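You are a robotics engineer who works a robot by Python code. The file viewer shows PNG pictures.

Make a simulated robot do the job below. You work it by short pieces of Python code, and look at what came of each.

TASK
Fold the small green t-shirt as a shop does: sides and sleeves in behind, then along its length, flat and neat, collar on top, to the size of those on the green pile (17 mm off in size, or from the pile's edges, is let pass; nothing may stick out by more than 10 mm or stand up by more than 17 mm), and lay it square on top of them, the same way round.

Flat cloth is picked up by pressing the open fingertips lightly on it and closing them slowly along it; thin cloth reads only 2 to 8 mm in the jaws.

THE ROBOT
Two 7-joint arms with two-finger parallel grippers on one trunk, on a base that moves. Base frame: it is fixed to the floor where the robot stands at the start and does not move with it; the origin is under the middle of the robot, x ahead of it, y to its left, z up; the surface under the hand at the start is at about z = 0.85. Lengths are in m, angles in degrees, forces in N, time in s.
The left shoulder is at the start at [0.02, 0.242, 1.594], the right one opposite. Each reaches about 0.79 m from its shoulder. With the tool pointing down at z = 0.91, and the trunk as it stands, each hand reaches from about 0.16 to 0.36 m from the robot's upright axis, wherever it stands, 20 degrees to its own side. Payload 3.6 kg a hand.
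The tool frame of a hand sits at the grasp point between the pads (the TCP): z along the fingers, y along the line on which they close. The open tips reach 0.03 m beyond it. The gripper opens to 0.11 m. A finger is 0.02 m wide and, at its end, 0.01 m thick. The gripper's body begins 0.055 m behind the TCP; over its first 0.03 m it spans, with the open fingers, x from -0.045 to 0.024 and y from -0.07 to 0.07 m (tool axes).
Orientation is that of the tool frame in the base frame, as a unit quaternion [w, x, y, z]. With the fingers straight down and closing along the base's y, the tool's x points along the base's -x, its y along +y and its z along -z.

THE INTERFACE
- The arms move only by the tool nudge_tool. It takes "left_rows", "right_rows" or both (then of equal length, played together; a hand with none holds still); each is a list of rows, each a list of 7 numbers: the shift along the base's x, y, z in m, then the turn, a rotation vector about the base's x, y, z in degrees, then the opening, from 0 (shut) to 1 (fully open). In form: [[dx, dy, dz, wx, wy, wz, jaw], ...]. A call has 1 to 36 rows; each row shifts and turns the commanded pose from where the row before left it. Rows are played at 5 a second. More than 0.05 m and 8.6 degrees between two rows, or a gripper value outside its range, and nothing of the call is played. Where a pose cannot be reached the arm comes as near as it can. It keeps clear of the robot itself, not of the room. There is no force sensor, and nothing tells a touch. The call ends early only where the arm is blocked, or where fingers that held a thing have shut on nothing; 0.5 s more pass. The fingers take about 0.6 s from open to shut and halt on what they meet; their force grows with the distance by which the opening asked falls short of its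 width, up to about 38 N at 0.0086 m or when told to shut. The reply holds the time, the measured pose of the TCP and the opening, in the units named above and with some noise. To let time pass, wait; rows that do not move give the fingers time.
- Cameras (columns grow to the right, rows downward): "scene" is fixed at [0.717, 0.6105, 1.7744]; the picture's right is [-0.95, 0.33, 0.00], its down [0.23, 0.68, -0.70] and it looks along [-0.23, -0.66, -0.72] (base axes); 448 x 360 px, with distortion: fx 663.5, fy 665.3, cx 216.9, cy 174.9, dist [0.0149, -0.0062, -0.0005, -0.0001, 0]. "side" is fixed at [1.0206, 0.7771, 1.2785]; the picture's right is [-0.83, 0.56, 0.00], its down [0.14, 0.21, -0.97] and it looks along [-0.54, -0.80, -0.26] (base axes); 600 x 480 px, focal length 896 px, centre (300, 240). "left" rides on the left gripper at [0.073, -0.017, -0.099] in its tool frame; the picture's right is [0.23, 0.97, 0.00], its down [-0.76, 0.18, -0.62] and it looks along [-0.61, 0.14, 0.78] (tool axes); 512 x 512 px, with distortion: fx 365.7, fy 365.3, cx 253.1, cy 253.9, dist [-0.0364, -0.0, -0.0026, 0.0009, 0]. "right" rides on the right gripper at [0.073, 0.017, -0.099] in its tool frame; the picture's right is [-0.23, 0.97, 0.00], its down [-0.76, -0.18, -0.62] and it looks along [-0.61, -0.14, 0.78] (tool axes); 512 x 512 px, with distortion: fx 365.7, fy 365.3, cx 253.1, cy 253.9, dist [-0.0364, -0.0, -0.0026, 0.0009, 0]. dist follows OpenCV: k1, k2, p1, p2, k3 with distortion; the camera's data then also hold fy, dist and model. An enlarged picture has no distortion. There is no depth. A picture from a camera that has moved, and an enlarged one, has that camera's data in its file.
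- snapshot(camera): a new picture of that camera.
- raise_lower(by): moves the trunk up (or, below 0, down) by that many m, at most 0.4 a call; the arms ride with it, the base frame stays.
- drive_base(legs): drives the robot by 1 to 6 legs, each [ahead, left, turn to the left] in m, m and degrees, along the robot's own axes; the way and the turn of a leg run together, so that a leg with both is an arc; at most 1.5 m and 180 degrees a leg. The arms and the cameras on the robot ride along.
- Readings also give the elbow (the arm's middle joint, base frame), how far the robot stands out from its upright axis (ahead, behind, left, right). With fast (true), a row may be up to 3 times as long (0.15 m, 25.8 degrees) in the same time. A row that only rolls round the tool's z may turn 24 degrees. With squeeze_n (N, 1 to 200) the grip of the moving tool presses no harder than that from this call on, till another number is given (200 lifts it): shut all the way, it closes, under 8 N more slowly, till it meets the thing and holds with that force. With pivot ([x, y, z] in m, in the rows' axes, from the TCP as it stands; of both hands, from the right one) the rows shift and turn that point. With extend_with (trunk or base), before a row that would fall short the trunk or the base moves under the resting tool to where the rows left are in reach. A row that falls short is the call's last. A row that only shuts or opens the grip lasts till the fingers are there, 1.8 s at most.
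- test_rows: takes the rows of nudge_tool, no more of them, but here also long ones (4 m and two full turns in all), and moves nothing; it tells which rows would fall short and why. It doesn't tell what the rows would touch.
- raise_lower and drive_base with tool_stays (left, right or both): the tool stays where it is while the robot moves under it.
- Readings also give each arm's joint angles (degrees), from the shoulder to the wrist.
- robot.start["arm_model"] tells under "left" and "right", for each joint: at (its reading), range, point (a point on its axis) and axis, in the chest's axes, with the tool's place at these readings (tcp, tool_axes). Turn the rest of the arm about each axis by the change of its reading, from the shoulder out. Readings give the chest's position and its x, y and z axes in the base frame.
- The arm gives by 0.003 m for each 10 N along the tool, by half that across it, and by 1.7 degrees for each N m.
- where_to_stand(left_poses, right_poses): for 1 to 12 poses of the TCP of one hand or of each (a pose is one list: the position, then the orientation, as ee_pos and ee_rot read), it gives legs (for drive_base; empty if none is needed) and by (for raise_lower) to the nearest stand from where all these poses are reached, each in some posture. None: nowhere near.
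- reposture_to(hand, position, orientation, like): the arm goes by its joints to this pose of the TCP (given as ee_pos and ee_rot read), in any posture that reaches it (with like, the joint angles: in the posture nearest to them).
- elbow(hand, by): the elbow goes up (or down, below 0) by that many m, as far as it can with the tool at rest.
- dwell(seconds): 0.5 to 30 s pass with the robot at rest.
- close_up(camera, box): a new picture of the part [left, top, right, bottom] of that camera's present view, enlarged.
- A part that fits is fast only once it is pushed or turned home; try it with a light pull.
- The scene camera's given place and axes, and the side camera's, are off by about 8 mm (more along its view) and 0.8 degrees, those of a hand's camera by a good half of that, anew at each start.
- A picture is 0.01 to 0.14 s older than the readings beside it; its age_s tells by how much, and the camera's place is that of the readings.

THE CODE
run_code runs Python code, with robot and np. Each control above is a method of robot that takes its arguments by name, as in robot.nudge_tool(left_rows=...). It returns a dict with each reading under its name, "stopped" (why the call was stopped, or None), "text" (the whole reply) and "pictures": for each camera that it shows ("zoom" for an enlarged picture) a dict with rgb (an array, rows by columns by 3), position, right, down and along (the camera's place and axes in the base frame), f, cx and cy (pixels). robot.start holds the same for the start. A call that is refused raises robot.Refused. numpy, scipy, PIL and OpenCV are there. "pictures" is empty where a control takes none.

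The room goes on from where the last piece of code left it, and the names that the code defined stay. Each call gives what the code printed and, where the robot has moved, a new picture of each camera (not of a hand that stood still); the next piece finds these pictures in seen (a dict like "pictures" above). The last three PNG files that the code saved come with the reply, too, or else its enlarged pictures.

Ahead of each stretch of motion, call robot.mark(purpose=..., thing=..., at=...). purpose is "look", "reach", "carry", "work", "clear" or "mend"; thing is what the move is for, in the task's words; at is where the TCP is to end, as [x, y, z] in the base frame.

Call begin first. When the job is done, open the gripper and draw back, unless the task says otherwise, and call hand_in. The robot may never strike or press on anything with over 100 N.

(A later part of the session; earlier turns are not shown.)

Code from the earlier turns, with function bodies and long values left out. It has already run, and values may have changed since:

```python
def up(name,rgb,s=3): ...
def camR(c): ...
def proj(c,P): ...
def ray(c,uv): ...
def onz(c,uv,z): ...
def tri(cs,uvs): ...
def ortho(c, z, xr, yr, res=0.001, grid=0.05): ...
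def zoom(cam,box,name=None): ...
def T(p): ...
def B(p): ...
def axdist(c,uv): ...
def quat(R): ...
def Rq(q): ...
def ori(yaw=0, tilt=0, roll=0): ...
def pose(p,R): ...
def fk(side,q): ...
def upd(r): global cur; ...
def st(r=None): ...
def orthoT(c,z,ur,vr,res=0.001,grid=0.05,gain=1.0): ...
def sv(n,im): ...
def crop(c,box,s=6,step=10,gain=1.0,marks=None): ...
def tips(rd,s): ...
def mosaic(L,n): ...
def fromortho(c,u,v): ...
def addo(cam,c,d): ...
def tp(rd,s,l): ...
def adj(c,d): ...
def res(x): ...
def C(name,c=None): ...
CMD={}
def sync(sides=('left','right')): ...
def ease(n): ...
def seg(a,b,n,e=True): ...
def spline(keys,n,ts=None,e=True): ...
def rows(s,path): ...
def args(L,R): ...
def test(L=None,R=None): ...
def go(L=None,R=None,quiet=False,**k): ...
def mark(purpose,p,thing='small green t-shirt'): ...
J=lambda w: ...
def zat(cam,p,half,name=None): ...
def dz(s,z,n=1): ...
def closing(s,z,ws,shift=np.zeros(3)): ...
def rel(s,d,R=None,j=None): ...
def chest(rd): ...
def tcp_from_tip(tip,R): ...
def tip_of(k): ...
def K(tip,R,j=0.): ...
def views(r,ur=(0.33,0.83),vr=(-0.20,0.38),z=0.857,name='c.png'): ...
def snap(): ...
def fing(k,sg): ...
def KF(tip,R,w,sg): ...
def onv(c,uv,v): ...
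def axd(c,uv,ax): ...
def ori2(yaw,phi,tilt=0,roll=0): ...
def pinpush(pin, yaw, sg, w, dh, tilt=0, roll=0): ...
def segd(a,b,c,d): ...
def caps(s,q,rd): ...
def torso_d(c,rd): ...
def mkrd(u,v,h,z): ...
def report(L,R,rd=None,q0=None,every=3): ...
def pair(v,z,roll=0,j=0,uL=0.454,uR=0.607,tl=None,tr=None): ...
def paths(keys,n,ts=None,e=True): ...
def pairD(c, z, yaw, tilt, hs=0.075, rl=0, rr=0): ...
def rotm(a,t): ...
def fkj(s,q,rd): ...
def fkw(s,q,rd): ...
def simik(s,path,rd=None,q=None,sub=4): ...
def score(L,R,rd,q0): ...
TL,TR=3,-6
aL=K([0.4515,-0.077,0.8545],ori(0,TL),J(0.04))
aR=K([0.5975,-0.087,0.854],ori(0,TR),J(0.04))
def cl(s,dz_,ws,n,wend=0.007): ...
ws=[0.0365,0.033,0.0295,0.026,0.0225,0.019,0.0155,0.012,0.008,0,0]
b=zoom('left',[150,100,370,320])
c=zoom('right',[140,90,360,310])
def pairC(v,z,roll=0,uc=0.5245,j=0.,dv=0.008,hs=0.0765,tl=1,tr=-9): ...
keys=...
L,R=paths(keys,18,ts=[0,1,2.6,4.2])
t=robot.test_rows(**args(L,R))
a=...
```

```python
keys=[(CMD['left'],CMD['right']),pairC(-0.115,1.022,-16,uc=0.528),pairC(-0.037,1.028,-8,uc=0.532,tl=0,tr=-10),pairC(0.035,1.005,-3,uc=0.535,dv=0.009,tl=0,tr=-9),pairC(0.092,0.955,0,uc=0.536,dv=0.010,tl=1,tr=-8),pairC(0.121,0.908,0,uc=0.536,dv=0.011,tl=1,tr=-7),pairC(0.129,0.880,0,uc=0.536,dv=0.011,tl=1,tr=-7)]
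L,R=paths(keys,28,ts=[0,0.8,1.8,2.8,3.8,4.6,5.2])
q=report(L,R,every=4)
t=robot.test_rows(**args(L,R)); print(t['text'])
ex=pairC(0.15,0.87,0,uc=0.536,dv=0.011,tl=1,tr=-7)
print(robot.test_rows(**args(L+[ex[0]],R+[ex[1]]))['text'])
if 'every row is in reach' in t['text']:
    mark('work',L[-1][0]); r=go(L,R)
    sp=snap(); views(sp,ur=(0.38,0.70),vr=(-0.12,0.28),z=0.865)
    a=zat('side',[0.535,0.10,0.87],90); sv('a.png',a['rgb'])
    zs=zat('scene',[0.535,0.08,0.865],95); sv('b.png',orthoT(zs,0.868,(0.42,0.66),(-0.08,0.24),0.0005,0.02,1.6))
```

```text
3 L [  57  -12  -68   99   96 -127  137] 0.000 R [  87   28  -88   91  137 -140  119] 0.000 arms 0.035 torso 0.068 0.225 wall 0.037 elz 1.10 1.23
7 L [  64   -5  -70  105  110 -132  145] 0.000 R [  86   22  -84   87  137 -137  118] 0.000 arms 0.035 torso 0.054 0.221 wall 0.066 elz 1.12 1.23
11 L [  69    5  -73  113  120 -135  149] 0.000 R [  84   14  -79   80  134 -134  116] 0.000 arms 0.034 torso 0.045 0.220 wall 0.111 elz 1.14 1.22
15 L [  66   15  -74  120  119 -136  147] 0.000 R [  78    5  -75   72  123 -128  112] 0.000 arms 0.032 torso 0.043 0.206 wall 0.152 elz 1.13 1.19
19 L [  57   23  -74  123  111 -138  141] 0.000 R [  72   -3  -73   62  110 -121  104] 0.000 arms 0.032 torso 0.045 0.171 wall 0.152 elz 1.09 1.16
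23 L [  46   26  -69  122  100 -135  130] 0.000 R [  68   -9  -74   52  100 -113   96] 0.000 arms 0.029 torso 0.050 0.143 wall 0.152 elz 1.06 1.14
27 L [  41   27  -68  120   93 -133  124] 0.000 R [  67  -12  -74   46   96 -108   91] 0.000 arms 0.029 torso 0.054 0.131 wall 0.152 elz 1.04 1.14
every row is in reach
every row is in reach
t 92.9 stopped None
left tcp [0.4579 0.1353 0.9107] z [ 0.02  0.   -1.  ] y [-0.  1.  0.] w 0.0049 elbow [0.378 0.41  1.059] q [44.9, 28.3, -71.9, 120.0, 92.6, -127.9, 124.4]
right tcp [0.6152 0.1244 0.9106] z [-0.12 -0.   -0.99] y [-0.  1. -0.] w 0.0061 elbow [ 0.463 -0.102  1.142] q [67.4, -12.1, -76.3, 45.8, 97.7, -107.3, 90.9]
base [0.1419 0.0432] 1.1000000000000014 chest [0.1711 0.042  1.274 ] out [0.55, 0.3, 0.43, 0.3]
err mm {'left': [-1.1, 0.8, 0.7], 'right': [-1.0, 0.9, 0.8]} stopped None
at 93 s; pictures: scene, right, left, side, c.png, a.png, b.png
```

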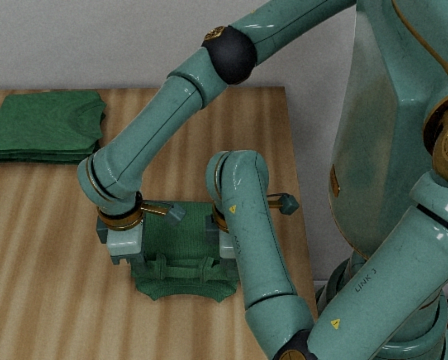

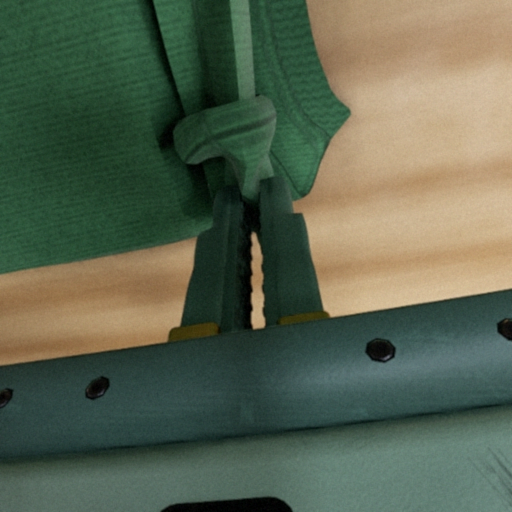

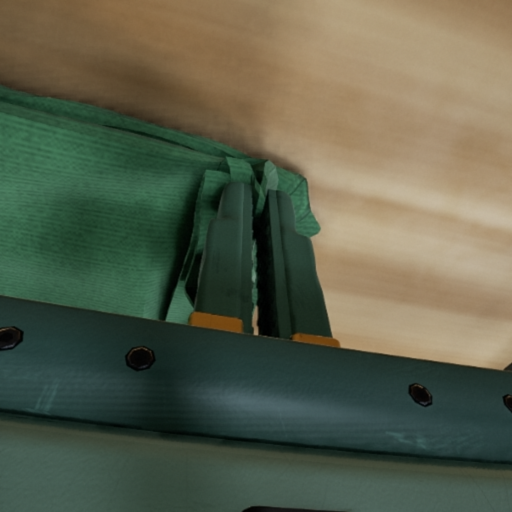

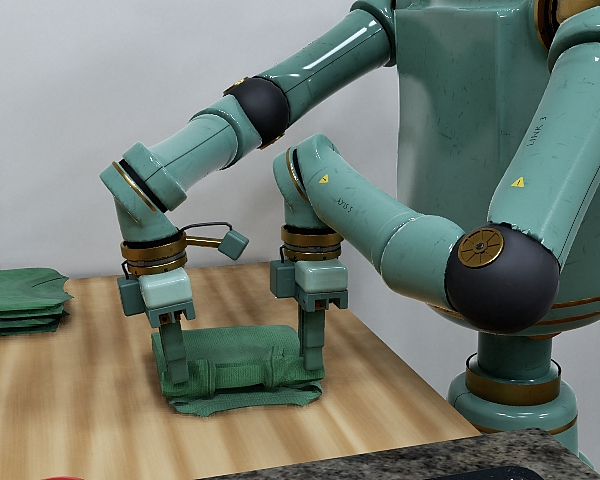

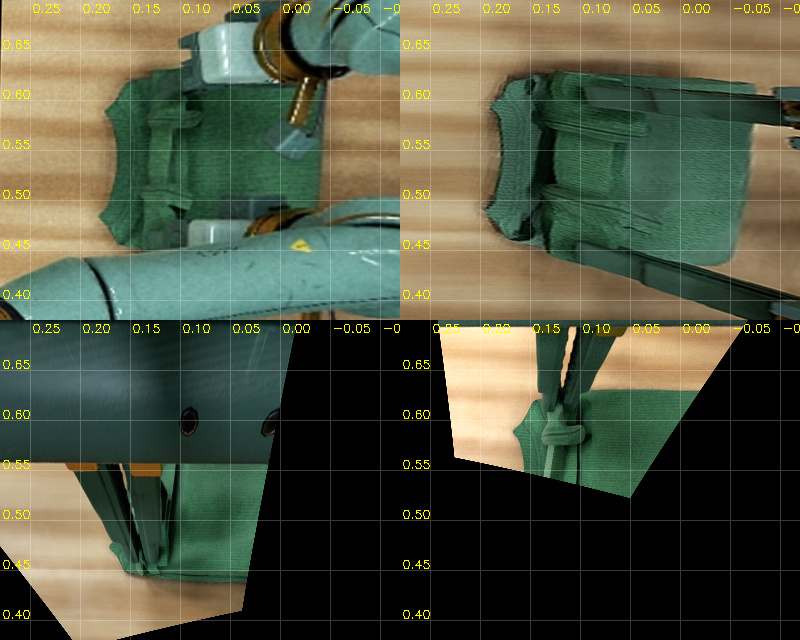

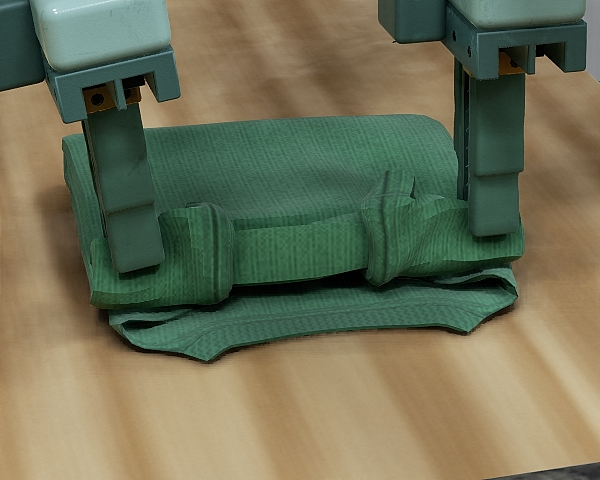

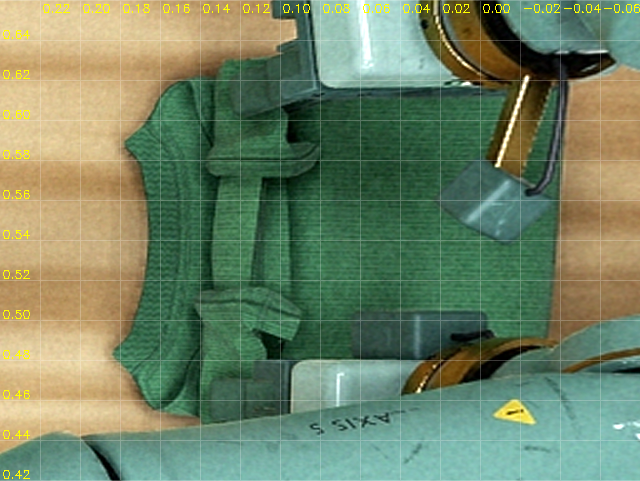

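```python
k1=pairC(0.133,0.878,0,uc=0.5335,dv=0.010,tl=1,tr=-7)
k2=pairC(0.141,0.879,0,uc=0.5335,dv=0.010,tl=1,tr=-7,j=J(0.024))
k3=pairC(0.140,0.905,0,uc=0.5335,dv=0.010,tl=1,tr=-7,j=J(0.024))
k4=pairC(0.085,0.915,0,uc=0.5335,dv=0.010,tl=1,tr=-7,j=J(0.02))
L=seg(CMD['left'],k1[0],2); R=seg(CMD['right'],k1[1],2)
L+=seg(k1[0],k2[0],4,e=False); R+=seg(k1[1],k2[1],4,e=False)
a,b=paths([k2,k3,k4],9,ts=[0,1,2.4]); L+=a; R+=b
mark('clear',L[-1][0]); r=go(L,R)
a=zat('side',[0.535,0.12,0.87],80); sv('a.png',a['rgb'])
zs=zat('scene',[0.535,0.10,0.865],80); sv('b.png',orthoT(zs,0.875,(0.42,0.66),(-0.06,0.22),0.0005,0.02,1.6))
```

```text
t 96.5 stopped None
left tcp [0.4553 0.0905 0.9453] z [ 0.02  0.   -1.  ] y [-0.  1.  0.] w 0.0213 elbow [0.417 0.372 1.079] q [53.5, 20.7, -76.5, 119.0, 101.8, -132.3, 136.1]
right tcp [0.6125 0.0804 0.945 ] z [-0.12 -0.   -0.99] y [-0.  1. -0.] w 0.0209 elbow [ 0.477 -0.162  1.143] q [68.7, -0.8, -75.2, 64.0, 105.0, -115.9, 100.9]
base [0.1419 0.0432] 1.1000000000000014 chest [0.1712 0.0423 1.274 ] out [0.55, 0.3, 0.39, 0.3]
err mm {'left': [-1.1, 0.5, 0.3], 'right': [-1.2, 0.4, 0.2]} stopped None
at 97 s; pictures: scene, right, left, side, a.png, b.png
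```

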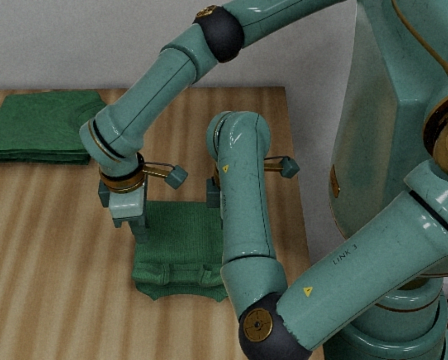

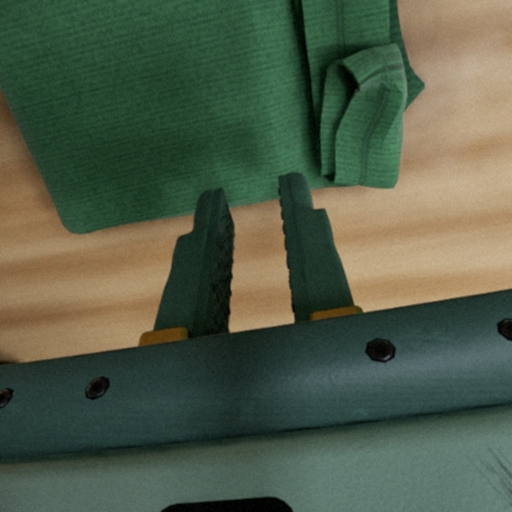

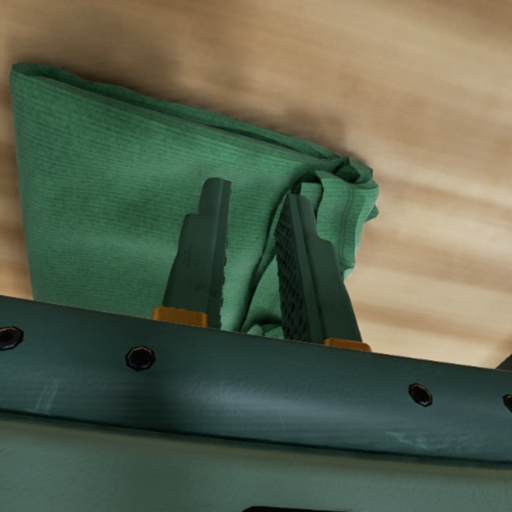

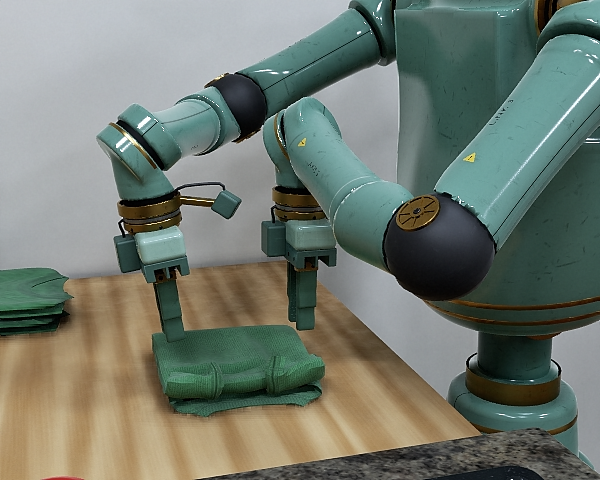

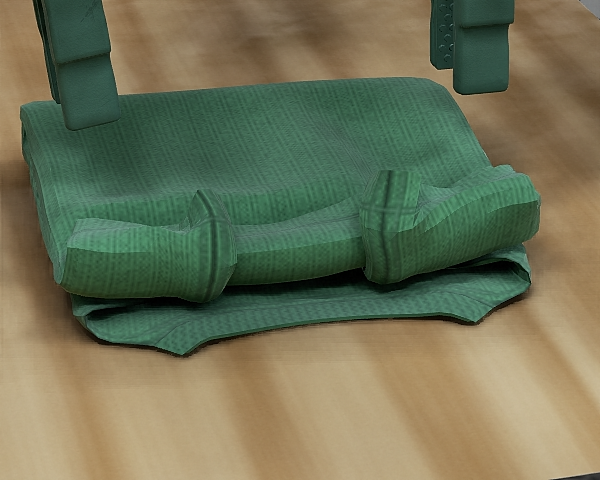

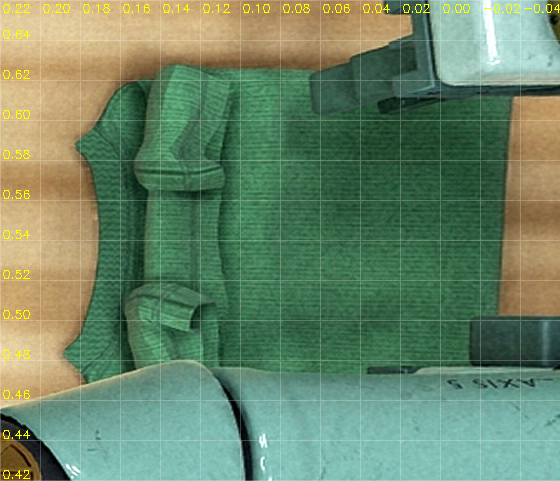

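```python
print(T(onz(C('right'),[(322,165),(305,60)],0.872)),T(onz(C('left'),[(283,205),(262,262)],0.872)))
def pp(s,w,dh,up=0):
    pin={'left':[0.462,0.077,0.8622+up],'right':[0.607,0.072,0.8622+up]}[s]
    return pinpush(pin,0,-1,w,dh,tilt={'left':2,'right':-9}[s])
P_={}
for s in ('left','right'):
    P=spline([CMD[s],pp(s,0.02,0.008,0.018),pp(s,0.02,0.008)],7,ts=[0,1.3,2.3])
    P+=[pp(s,0.02+0.070*t,0.008) for t in np.arange(1,13)/12]
    P+=seg(P[-1],[P[-1][0]+[0,0.004,0.04],ori(0,{'left':2,'right':-9}[s]),P[-1][2]],4)
    P_[s]=P
L,R=P_['left'],P_['right']
q=report(L,R,every=4)
t=robot.test_rows(**args(L,R)); print(t['text'])
if 'every row is in reach' in t['text']:
    mark('work',L[18][0]); r=go(L[:19],R[:19])
    Lr,Rr=L[19:],R[19:]
    a=zat('side',[0.535,0.12,0.87],80); sv('a.png',a['rgb'])
    zs=zat('scene',[0.535,0.10,0.865],80); sv('b.png',orthoT(zs,0.866,(0.42,0.66),(-0.06,0.22),0.0005,0.02,1.6))
```

```text
[[0.6149 0.1124 0.872 ]
 [0.5665 0.1114 0.872 ]] [[0.4775 0.1126 0.872 ]
 [0.5194 0.1115 0.872 ]]
3 L [  60   11  -89  105  108 -140  147] 0.000 R [  60    6  -67   68   99 -101   87] 0.000 arms 0.031 torso 0.047 0.178 wall 0.150 elz 1.10 1.10
7 L [  55   13  -86  106  101 -138  141] 0.000 R [  60    4  -69   64   97 -101   86] 0.000 arms 0.031 torso 0.048 0.168 wall 0.153 elz 1.08 1.10
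11 L [  51   18  -81  111   96 -133  134] 0.000 R [  62   -2  -71   58   97 -104   88] 0.000 arms 0.031 torso 0.048 0.156 wall 0.153 elz 1.06 1.11
15 L [  49   21  -79  113   93 -131  131] 0.000 R [  63   -6  -72   53   96 -105   88] 0.000 arms 0.031 torso 0.049 0.145 wall 0.153 elz 1.06 1.12
19 L [  49   24  -77  116   93 -130  129] 0.000 R [  65   -9  -73   50   97 -107   90] 0.000 arms 0.031 torso 0.050 0.139 wall 0.153 elz 1.06 1.13
22 L [  51   27  -75  121   98 -129  130] 0.000 R [  68  -10  -73   50  102 -115   96] 0.000 arms 0.031 torso 0.049 0.141 wall 0.153 elz 1.08 1.15
every row is in reach
t 100.8 stopped None
left tcp [0.46   0.1193 0.8968] z [ 0.04  0.08 -1.  ] y [-0.01  1.    0.08] w 0.0901 elbow [0.403 0.389 1.072] q [51.3, 24.2, -81.5, 115.3, 91.7, -125.7, 128.9]
right tcp [0.6108 0.1142 0.8963] z [-0.16  0.08 -0.98] y [0.01 1.   0.08] w 0.0901 elbow [ 0.46  -0.124  1.124] q [63.8, -8.1, -72.6, 49.9, 96.4, -105.2, 88.7]
base [0.1419 0.0432] 1.1000000000000014 chest [0.1712 0.0418 1.2738] out [0.55, 0.3, 0.4, 0.3]
err mm {'left': [-0.9, -0.2, 0.3], 'right': [-1.4, -0.2, 0.2]} stopped None
at 101 s; pictures: scene, right, left, side, a.png, b.png
```

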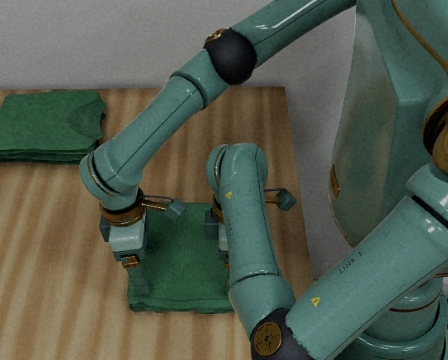

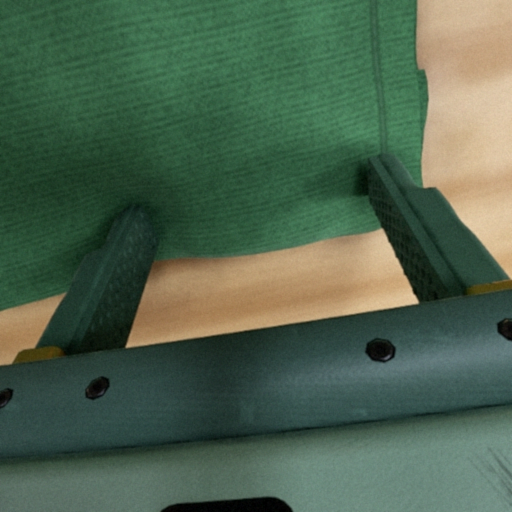

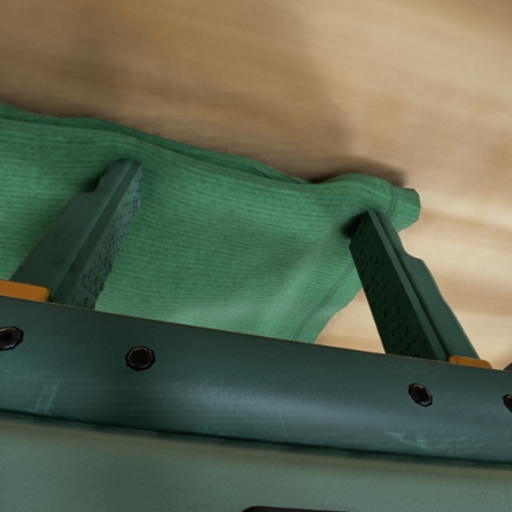

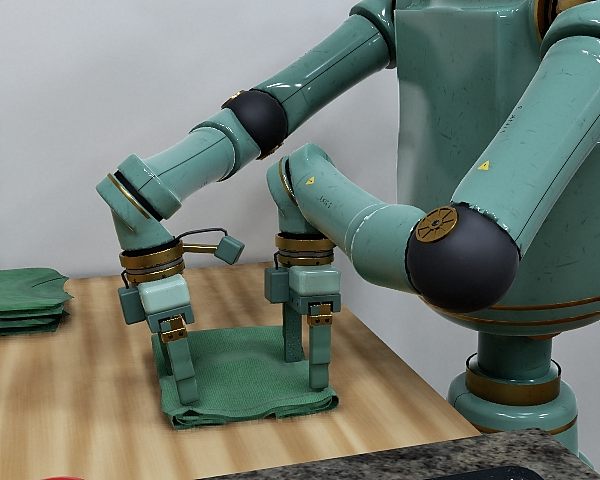

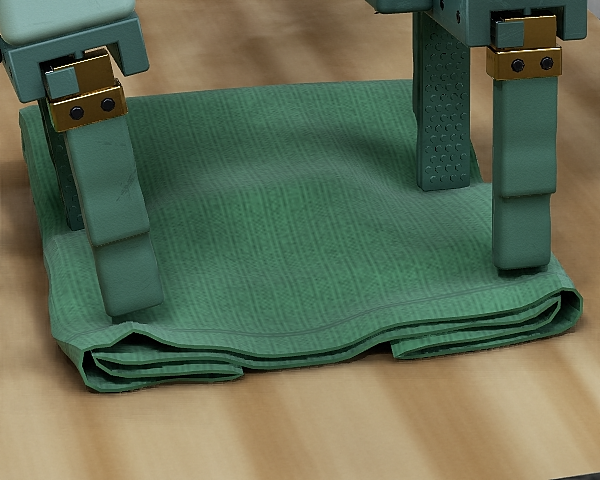

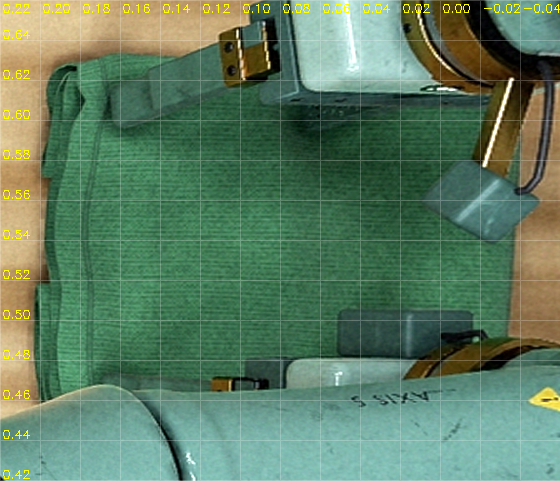

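```python
k=(K([0.462,0.138,0.915],ori(0,2),J(0.062)),K([0.607,0.133,0.915],ori(0,-8),J(0.062)))
mid=([CMD['left'][0]+[0,0,0.022],CMD['left'][1],CMD['left'][2]],[CMD['right'][0]+[0,0,0.022],CMD['right'][1],CMD['right'][2]])
L,R=paths([(CMD['left'],CMD['right']),mid,k],8,ts=[0,1,2.2])
t=robot.test_rows(**args(L,R)); print(t['text'])
if 'every row is in reach' in t['text']:
    mark('reach',k[0][0]); r=go(L,R)
    a=zat('side',[0.535,0.12,0.87],80); sv('a.png',a['rgb']); aS=a
    zs=zat('scene',[0.535,0.10,0.865],80); p=snap()['pictures']
    sv('b.png',np.hstack([orthoT(c_,0.862,(0.41,0.66),(-0.06,0.23),0.0006,0.02,g) for c_,g in ((zs,1.6),(C('left',p['left']),1.3),(C('right',p['right']),1.3))]))
    sv('c.png',np.clip(zs['rgb']*1.5,0,255).astype(np.uint8))
```

```text
every row is in reach
t 103.2 stopped None
left tcp [0.4597 0.1386 0.9454] z [ 0.04 -0.   -1.  ] y [ 0.  1. -0.] w 0.0619 elbow [0.408 0.422 1.099] q [55.6, 30.7, -77.9, 124.4, 98.8, -124.7, 129.2]
right tcp [0.6105 0.1335 0.9445] z [-0.14 -0.   -0.99] y [ 0.  1. -0.] w 0.0619 elbow [ 0.467 -0.1    1.153] q [69.4, -12.5, -73.4, 48.7, 102.0, -114.5, 96.9]
base [0.1419 0.0432] 1.1000000000000014 chest [0.1711 0.0422 1.2738] out [0.55, 0.3, 0.44, 0.3]
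err mm {'left': [-1.2, 0.6, 0.4], 'right': [-0.6, 0.5, -0.2]} stopped None
at 103 s; pictures: scene, right, left, side, a.png, b.png, c.png
```

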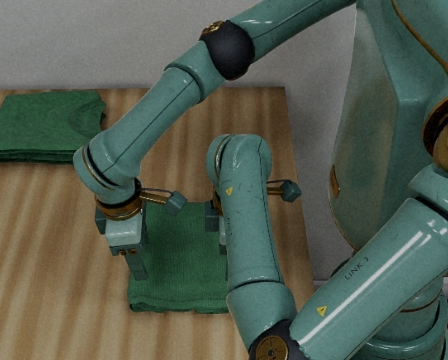

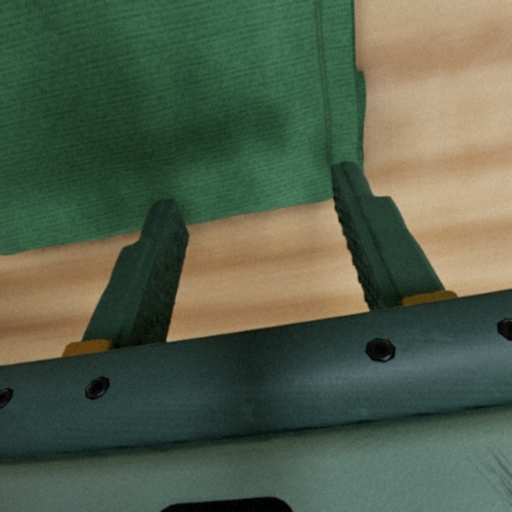

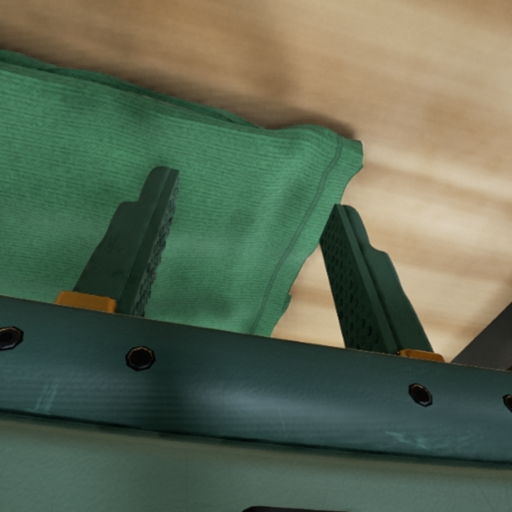

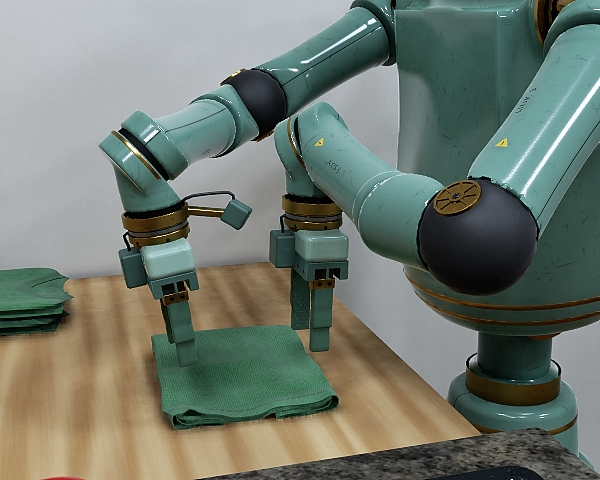

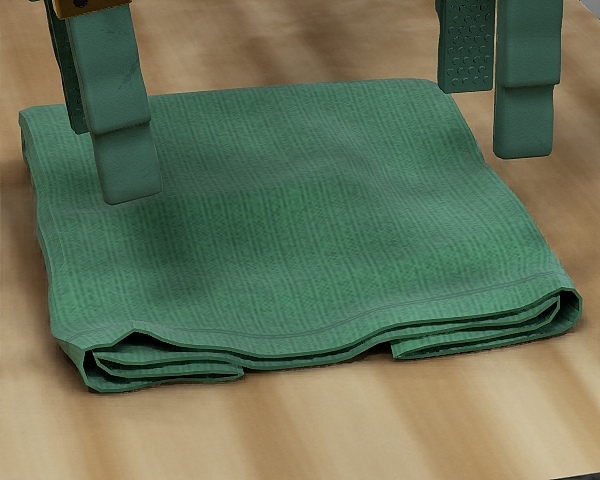

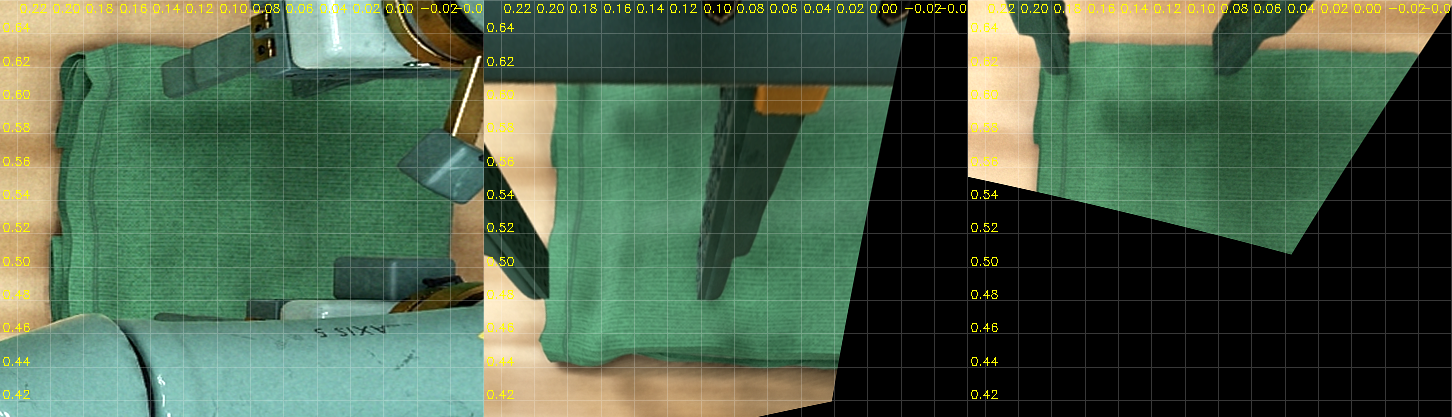

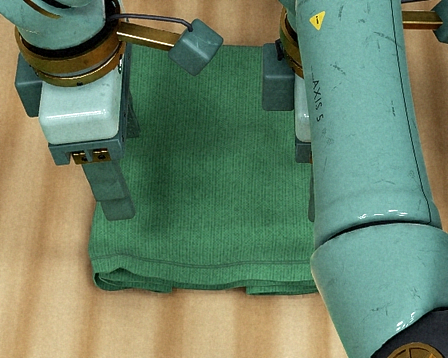

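```python
c_=C('scene',sp['pictures']['scene'])
print('collar tips (picture before release)',T(onz(c_,[(154,299),(218,302.5),(137,287),(236,291)],0.854)))
def pinch_pose(u,vin,zin,w,dh,lean,j=None):
    # inner finger (tool -y) inner tip edge at (u,vin,zin); outer finger's lowest edge dh lower
    ph=np.degrees(np.arcsin(dh/(w+0.01))); k=KF([u,vin,zin],ori2(0,ph,lean),w,-1)
    if j is not None: k[2]=j
    return k
hemL=lambda w,dh,up=0,j=None: pinch_pose(0.460,0.155,0.8592+up,w,dh,1,j)
hemR=lambda w,dh,up=0,j=None: pinch_pose(0.617,0.149,0.8582+up,w,dh,-4,j)
L,R=paths([(CMD['left'],CMD['right']),(hemL(0.03,0.003,0.025),hemR(0.03,0.003,0.025)),(hemL(0.03,0.003),hemR(0.03,0.003))],9,ts=[0,1.5,2.6])
Lc=[hemL(w,0.003*w/0.03) for w in (0.02,0.007)]; Rc=[hemR(w,0.003*w/0.03) for w in (0.02,0.007)]
q=report(L+Lc,R+Rc)
print(robot.test_rows(**args(L+Lc,R+Rc))['text'])
```

```text
collar tips (picture before release) [[0.5898 0.1655 0.854 ]
 [0.4848 0.1745 0.854 ]
 [0.6193 0.1411 0.854 ]
 [0.4544 0.1527 0.854 ]]
2 L [  50   36  -74  125   94 -120  120] 0.000 R [  70  -22  -75   32   95 -108   88] 0.000 arms 0.028 torso 0.062 0.105 wall 0.153 elz 1.09 1.16
5 L [  45   38  -72  123   88 -113  112] 0.000 R [  70  -23  -79   23   93 -101   83] 0.049 arms 0.046 torso 0.069 0.100 wall 0.153 elz 1.08 1.16
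8 L [  42   38  -72  121   84 -111  109] 0.000 R [ 72 -23 -79   2  91 -88  61] 0.150 arms 0.107 torso 0.071 0.103 wall 0.153 elz 1.07 1.17
10 L [  44   35  -73  120   85 -115  114] 0.000 R [ 75 -23 -77   2  94 -82  45] 0.137 arms 0.120 torso 0.065 0.109 wall 0.153 elz 1.07 1.19
right hand would fall short: row 4, 5, 7 (row 4: joint 2 at its end (1 is at the shoulder); short by 0.004 m and 0.0 degrees; another posture of the arm reaches the last pose; with extend_with the robot looks for a place from which the rows are in reach)
at 103 s; pictures: scene, side
```

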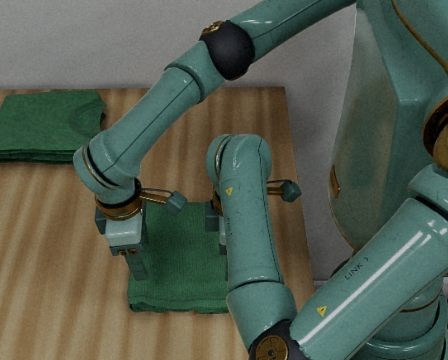

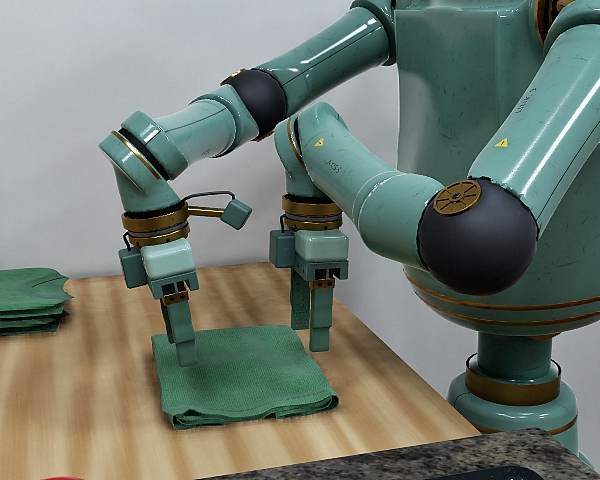

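```python
mark('mend',hemL(0.03,0.003)[0])
r=robot.drive_base(legs=[[0.0,0.0,5.0]]); st(r); sync()
L,R=paths([(CMD['left'],CMD['right']),(hemL(0.03,0.003,0.025),hemR(0.03,0.003,0.025)),(hemL(0.03,0.003,0.008),hemR(0.03,0.003,0.008))],8,ts=[0,1.8,2.6])
q=report(L+Lc,R+Rc)
t=robot.test_rows(**args(L+Lc,R+Rc)); print(t['text'])
if 'every row is in reach' in t['text']:
    r=go(L,R)
    a=zat('side',[0.535,0.16,0.87],80); sv('a.png',a['rgb'])
    p=snap()['pictures']
    sv('b.png',np.hstack([orthoT(C(s,p[s]),0.865,(0.41,0.66),(0.10,0.23),0.0004,0.02,1.3) for s in ('left','right')]))
```

```text
t 104.2 stopped None
left tcp [0.4503 0.1643 0.945 ] z [ 0.04  0.   -1.  ] y [-0.08  1.   -0.  ] w 0.0619 elbow [0.375 0.443 1.099] q [55.6, 30.5, -77.9, 124.3, 98.7, -124.7, 129.2]
right tcp [0.6007 0.1725 0.9448] z [-0.14 -0.01 -0.99] y [-0.09  1.   -0.  ] w 0.0619 elbow [ 0.478 -0.072  1.153] q [69.4, -12.4, -73.4, 49.1, 102.1, -114.6, 97.2]
base [0.1425 0.0407] 5.900000000000002 chest [0.1712 0.0436 1.2735] out [0.55, 0.31, 0.44, 0.31]
2 L [  51   32  -75  122   94 -121  119] 0.000 R [  69  -14  -74   43   98 -111   95] 0.000 arms 0.028 torso 0.063 0.129 wall 0.157 elz 1.09 1.15
5 L [  47   33  -72  119   89 -116  110] 0.000 R [  68  -17  -76   37   93 -107   93] 0.000 arms 0.026 torso 0.071 0.118 wall 0.157 elz 1.07 1.15
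8 L [  45   31  -73  117   85 -114  108] 0.000 R [  67  -17  -77   35   91 -103   90] 0.000 arms 0.026 torso 0.070 0.115 wall 0.157 elz 1.06 1.14
9 L [  46   29  -74  116   86 -116  110] 0.000 R [  66  -13  -77   42   92 -103   92] 0.000 arms 0.026 torso 0.066 0.126 wall 0.157 elz 1.06 1.14
every row is in reach
t 106.3 stopped None
left tcp [0.4595 0.1725 0.8968] z [ 0.01 -0.07 -1.  ] y [ 0.    1.   -0.07] w 0.0296 elbow [0.34  0.451 1.07 ] q [46.0, 32.8, -73.1, 118.0, 87.1, -113.4, 107.7]
right tcp [0.6184 0.1664 0.8951] z [-0.07 -0.07 -0.99] y [-0.01  1.   -0.07] w 0.0296 elbow [ 0.461 -0.045  1.147] q [67.5, -18.0, -76.3, 34.2, 91.5, -104.4, 90.1]
base [0.1425 0.0407] 5.900000000000002 chest [0.1711 0.0445 1.2738] out [0.56, 0.31, 0.46, 0.31]
err mm {'left': [0.0, 0.3, 0.8], 'right': [-0.6, 0.2, 0.2]} stopped None
at 106 s; pictures: scene, right, left, side, a.png, b.png
```

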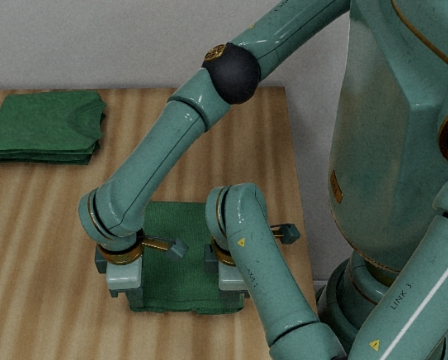

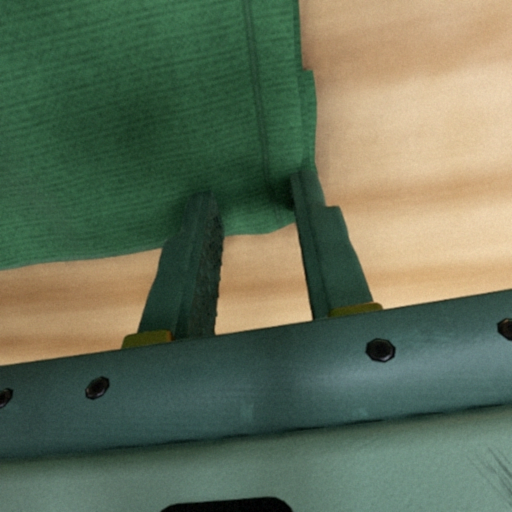

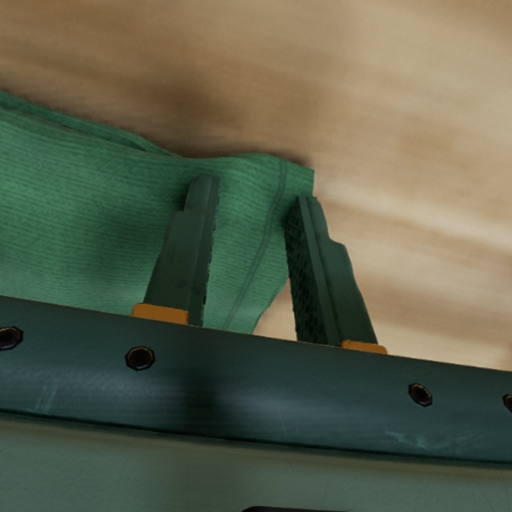

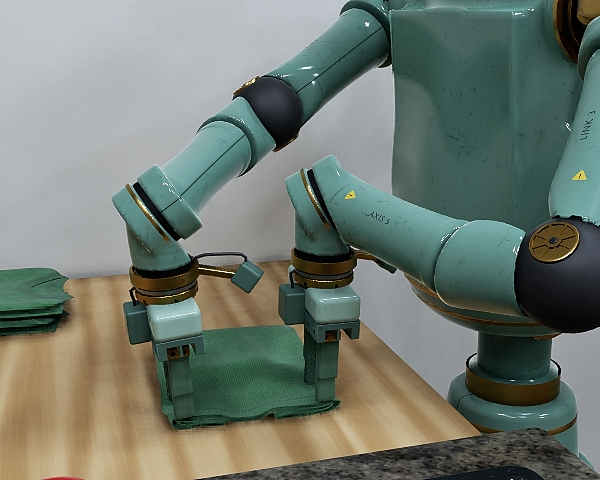

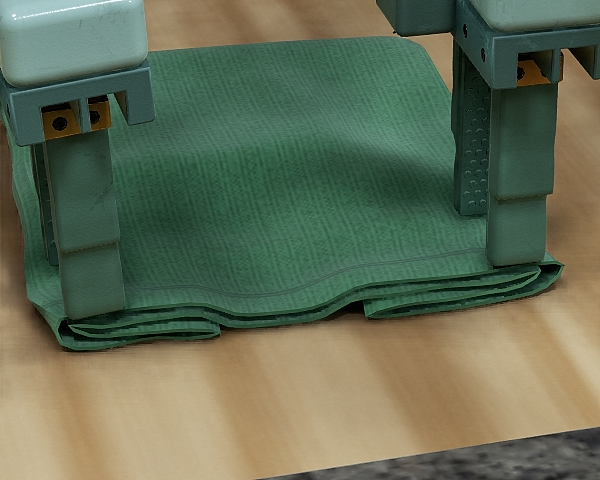

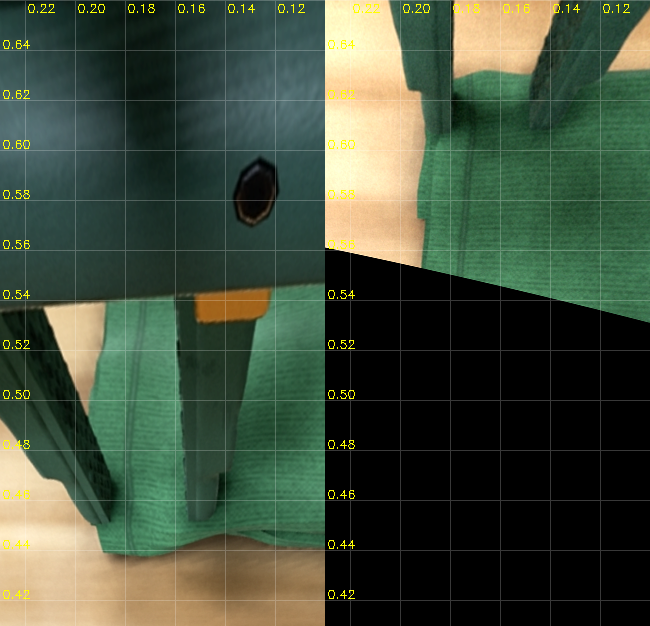

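```python
hemL=lambda w,dh,up=0,j=None: pinch_pose(0.459,0.153,0.8592+up,w,dh,1,j)
hemR=lambda w,dh,up=0,j=None: pinch_pose(0.617,0.148,0.8582+up,w,dh,-4,j)
r=go(seg(CMD['left'],hemL(0.03,0.003),3),seg(CMD['right'],hemR(0.03,0.003),3),quiet=True)
e={s:T(r[s+'_ee_pos'])[2]-CMD[s][0][2] for s in CMD}
ups={s:(e[s]-0.002) for s in e}; print(ups)
if min(e.values())>0.0005:
    ws=[0.0265,0.023,0.0195,0.016,0.0125,0.009,0.0,0.0]
    L=[hemL(max(w,0.006),0.003*(max(w,0.006)+0.015)/0.045,ups['left'],J(w)) for w in ws]
    R=[hemR(max(w,0.006),0.003*(max(w,0.006)+0.015)/0.045,ups['right'],J(w)) for w in ws]
    r=go(L,R,squeeze_n=18)
a=zat('side',[0.535,0.16,0.87],80); sv('a.png',a['rgb'])
```

```text
err mm {'left': [-0.4, 0.6, 0.6], 'right': [-0.2, 1.1, 0.8]} stopped None
{'left': np.float64(-0.0013861210792529537), 'right': np.float64(-0.0012203737871272474)}
t 109.6 stopped None
left tcp [0.4584 0.1587 0.8883] z [ 0.02 -0.09 -1.  ] y [ 0.01  1.   -0.09] w 0.0023 elbow [0.34  0.44  1.062] q [44.9, 30.7, -73.7, 116.6, 84.5, -112.1, 107.3]
right tcp [0.6188 0.1547 0.8867] z [-0.07 -0.09 -0.99] y [-0.    1.   -0.09] w 0.0023 elbow [ 0.463 -0.054  1.14 ] q [66.4, -16.1, -76.7, 36.3, 90.9, -104.8, 90.8]
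base [0.1424 0.0408] 5.900000000000002 chest [0.1706 0.0446 1.2738] out [0.55, 0.31, 0.44, 0.31]
err mm {'left': [-0.1, 0.1, 0.9], 'right': [-0.3, 1.1, 0.2]} stopped None
at 110 s; pictures: scene, right, left, side, a.png
```

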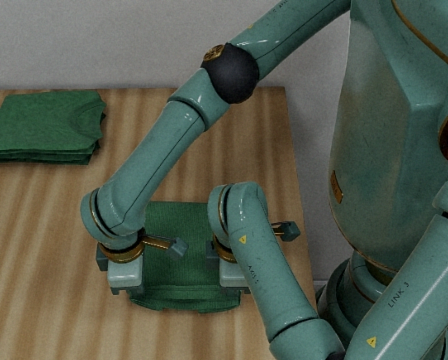

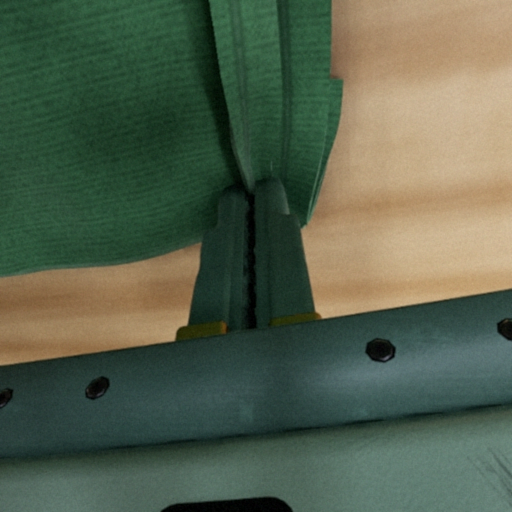

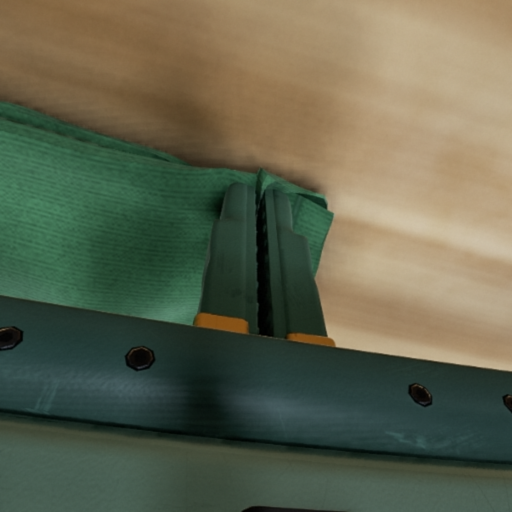

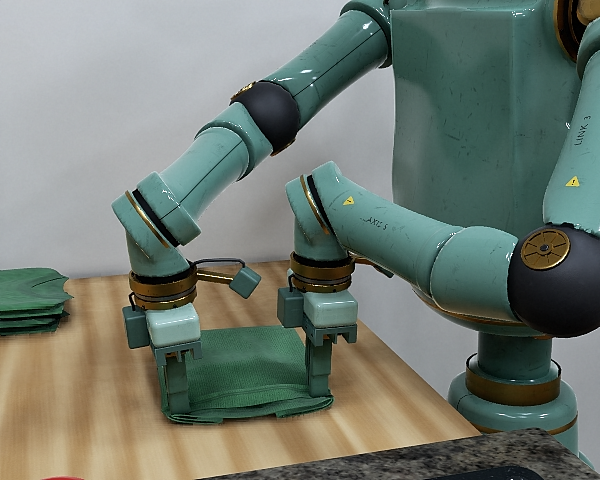

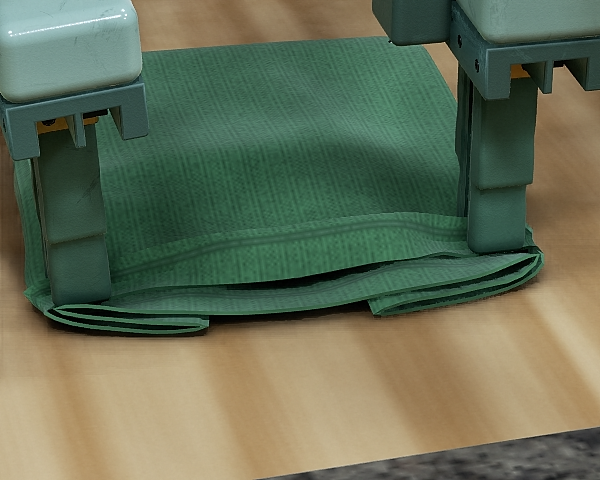

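```python
ws=[0.008,0.013,0.018,0.023,0.028,0.032]
L=[hemL(w,0.003*(w+0.015)/0.045,ups['left']+0.0005) for w in ws]; R=[hemR(w,0.003*(w+0.015)/0.045,ups['right']+0.0005) for w in ws]
L+=seg(L[-1],hemL(0.032,0.003,-0.0045),2); R+=seg(R[-1],hemR(0.032,0.003,-0.005),2)
r=go(L,R)
a=zat('side',[0.535,0.16,0.87],80); sv('a.png',a['rgb'])
```

```text
t 112.0 stopped None
left tcp [0.4581 0.1702 0.8868] z [ 0.02 -0.08 -1.  ] y [ 0.01  1.   -0.08] w 0.0323 elbow [0.332 0.447 1.063] q [43.8, 32.3, -72.5, 117.0, 84.1, -112.3, 105.8]
right tcp [0.6188 0.1667 0.8858] z [-0.07 -0.08 -0.99] y [-0.01  1.   -0.08] w 0.0315 elbow [ 0.454 -0.034  1.148] q [67.1, -20.3, -76.2, 29.0, 89.5, -101.5, 86.5]
base [0.1425 0.0407] 5.900000000000002 chest [0.1699 0.0436 1.2744] out [0.55, 0.31, 0.45, 0.31]
err mm {'left': [-0.4, -0.9, 3.3], 'right': [-0.2, 0.6, 3.9]} stopped None
at 112 s; pictures: scene, right, left, side, a.png
```

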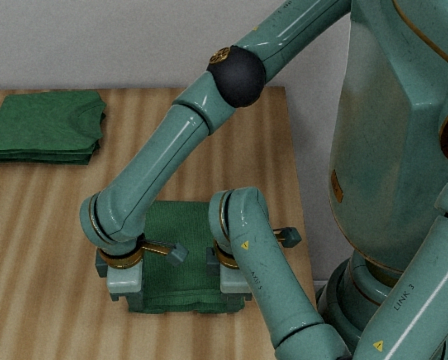

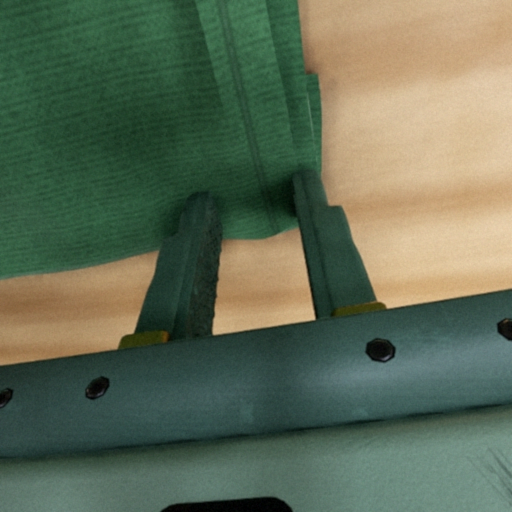

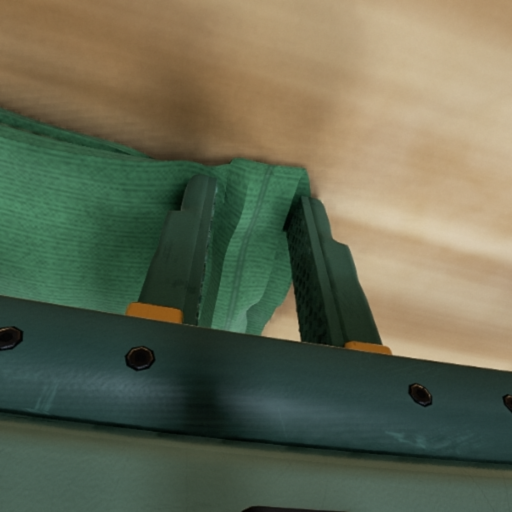

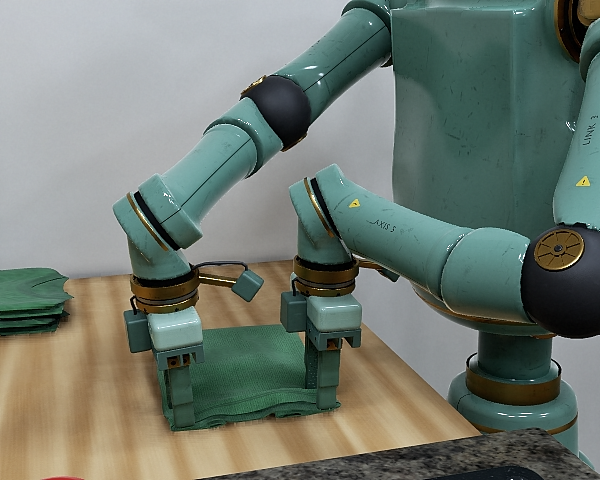

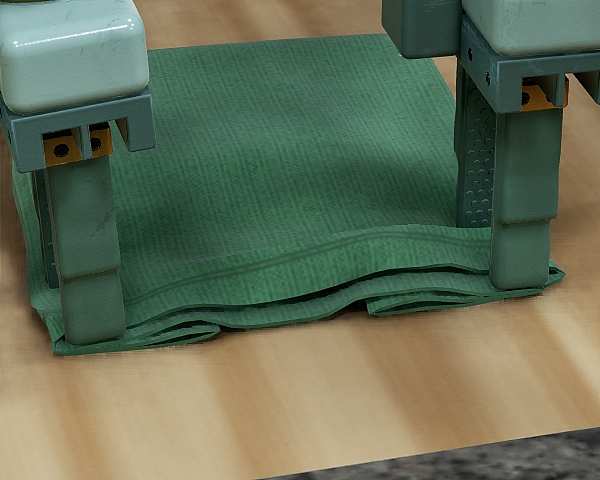

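```python
ws=[0.0285,0.025,0.0215,0.018,0.0145,0.011,0.007,0.0,0.0]
def dh_(w): w=max(w,0.006); return np.interp(w,[0.006,0.032],[0.002,0.003])
L=[hemL(max(w,0.006),dh_(w),-0.0035-(0.003-dh_(w)),J(w)) for w in ws]
R=[hemR(max(w,0.006),dh_(w),-0.0036-(0.003-dh_(w)),J(w)) for w in ws]
r=go(L,R,squeeze_n=18)
a=zat('side',[0.535,0.16,0.87],80); sv('a.png',a['rgb'])
```

```text
t 114.2 stopped None
left tcp [0.458  0.1612 0.8866] z [ 0.02 -0.13 -0.99] y [-0.    0.99 -0.13] w 0.0061 elbow [0.33  0.446 1.059] q [42.8, 31.9, -71.4, 116.9, 83.1, -109.4, 104.2]
right tcp [0.6185 0.1573 0.8854] z [-0.07 -0.12 -0.99] y [-0.01  0.99 -0.12] w 0.0023 elbow [ 0.456 -0.039  1.146] q [66.8, -19.1, -76.7, 31.2, 89.6, -104.7, 89.4]
base [0.1424 0.0408] 5.900000000000002 chest [0.1701 0.0449 1.2745] out [0.55, 0.31, 0.45, 0.31]
err mm {'left': [-0.5, 1.5, 2.5], 'right': [-0.6, 2.6, 2.5]} stopped None
at 114 s; pictures: scene, right, left, side, a.png
```

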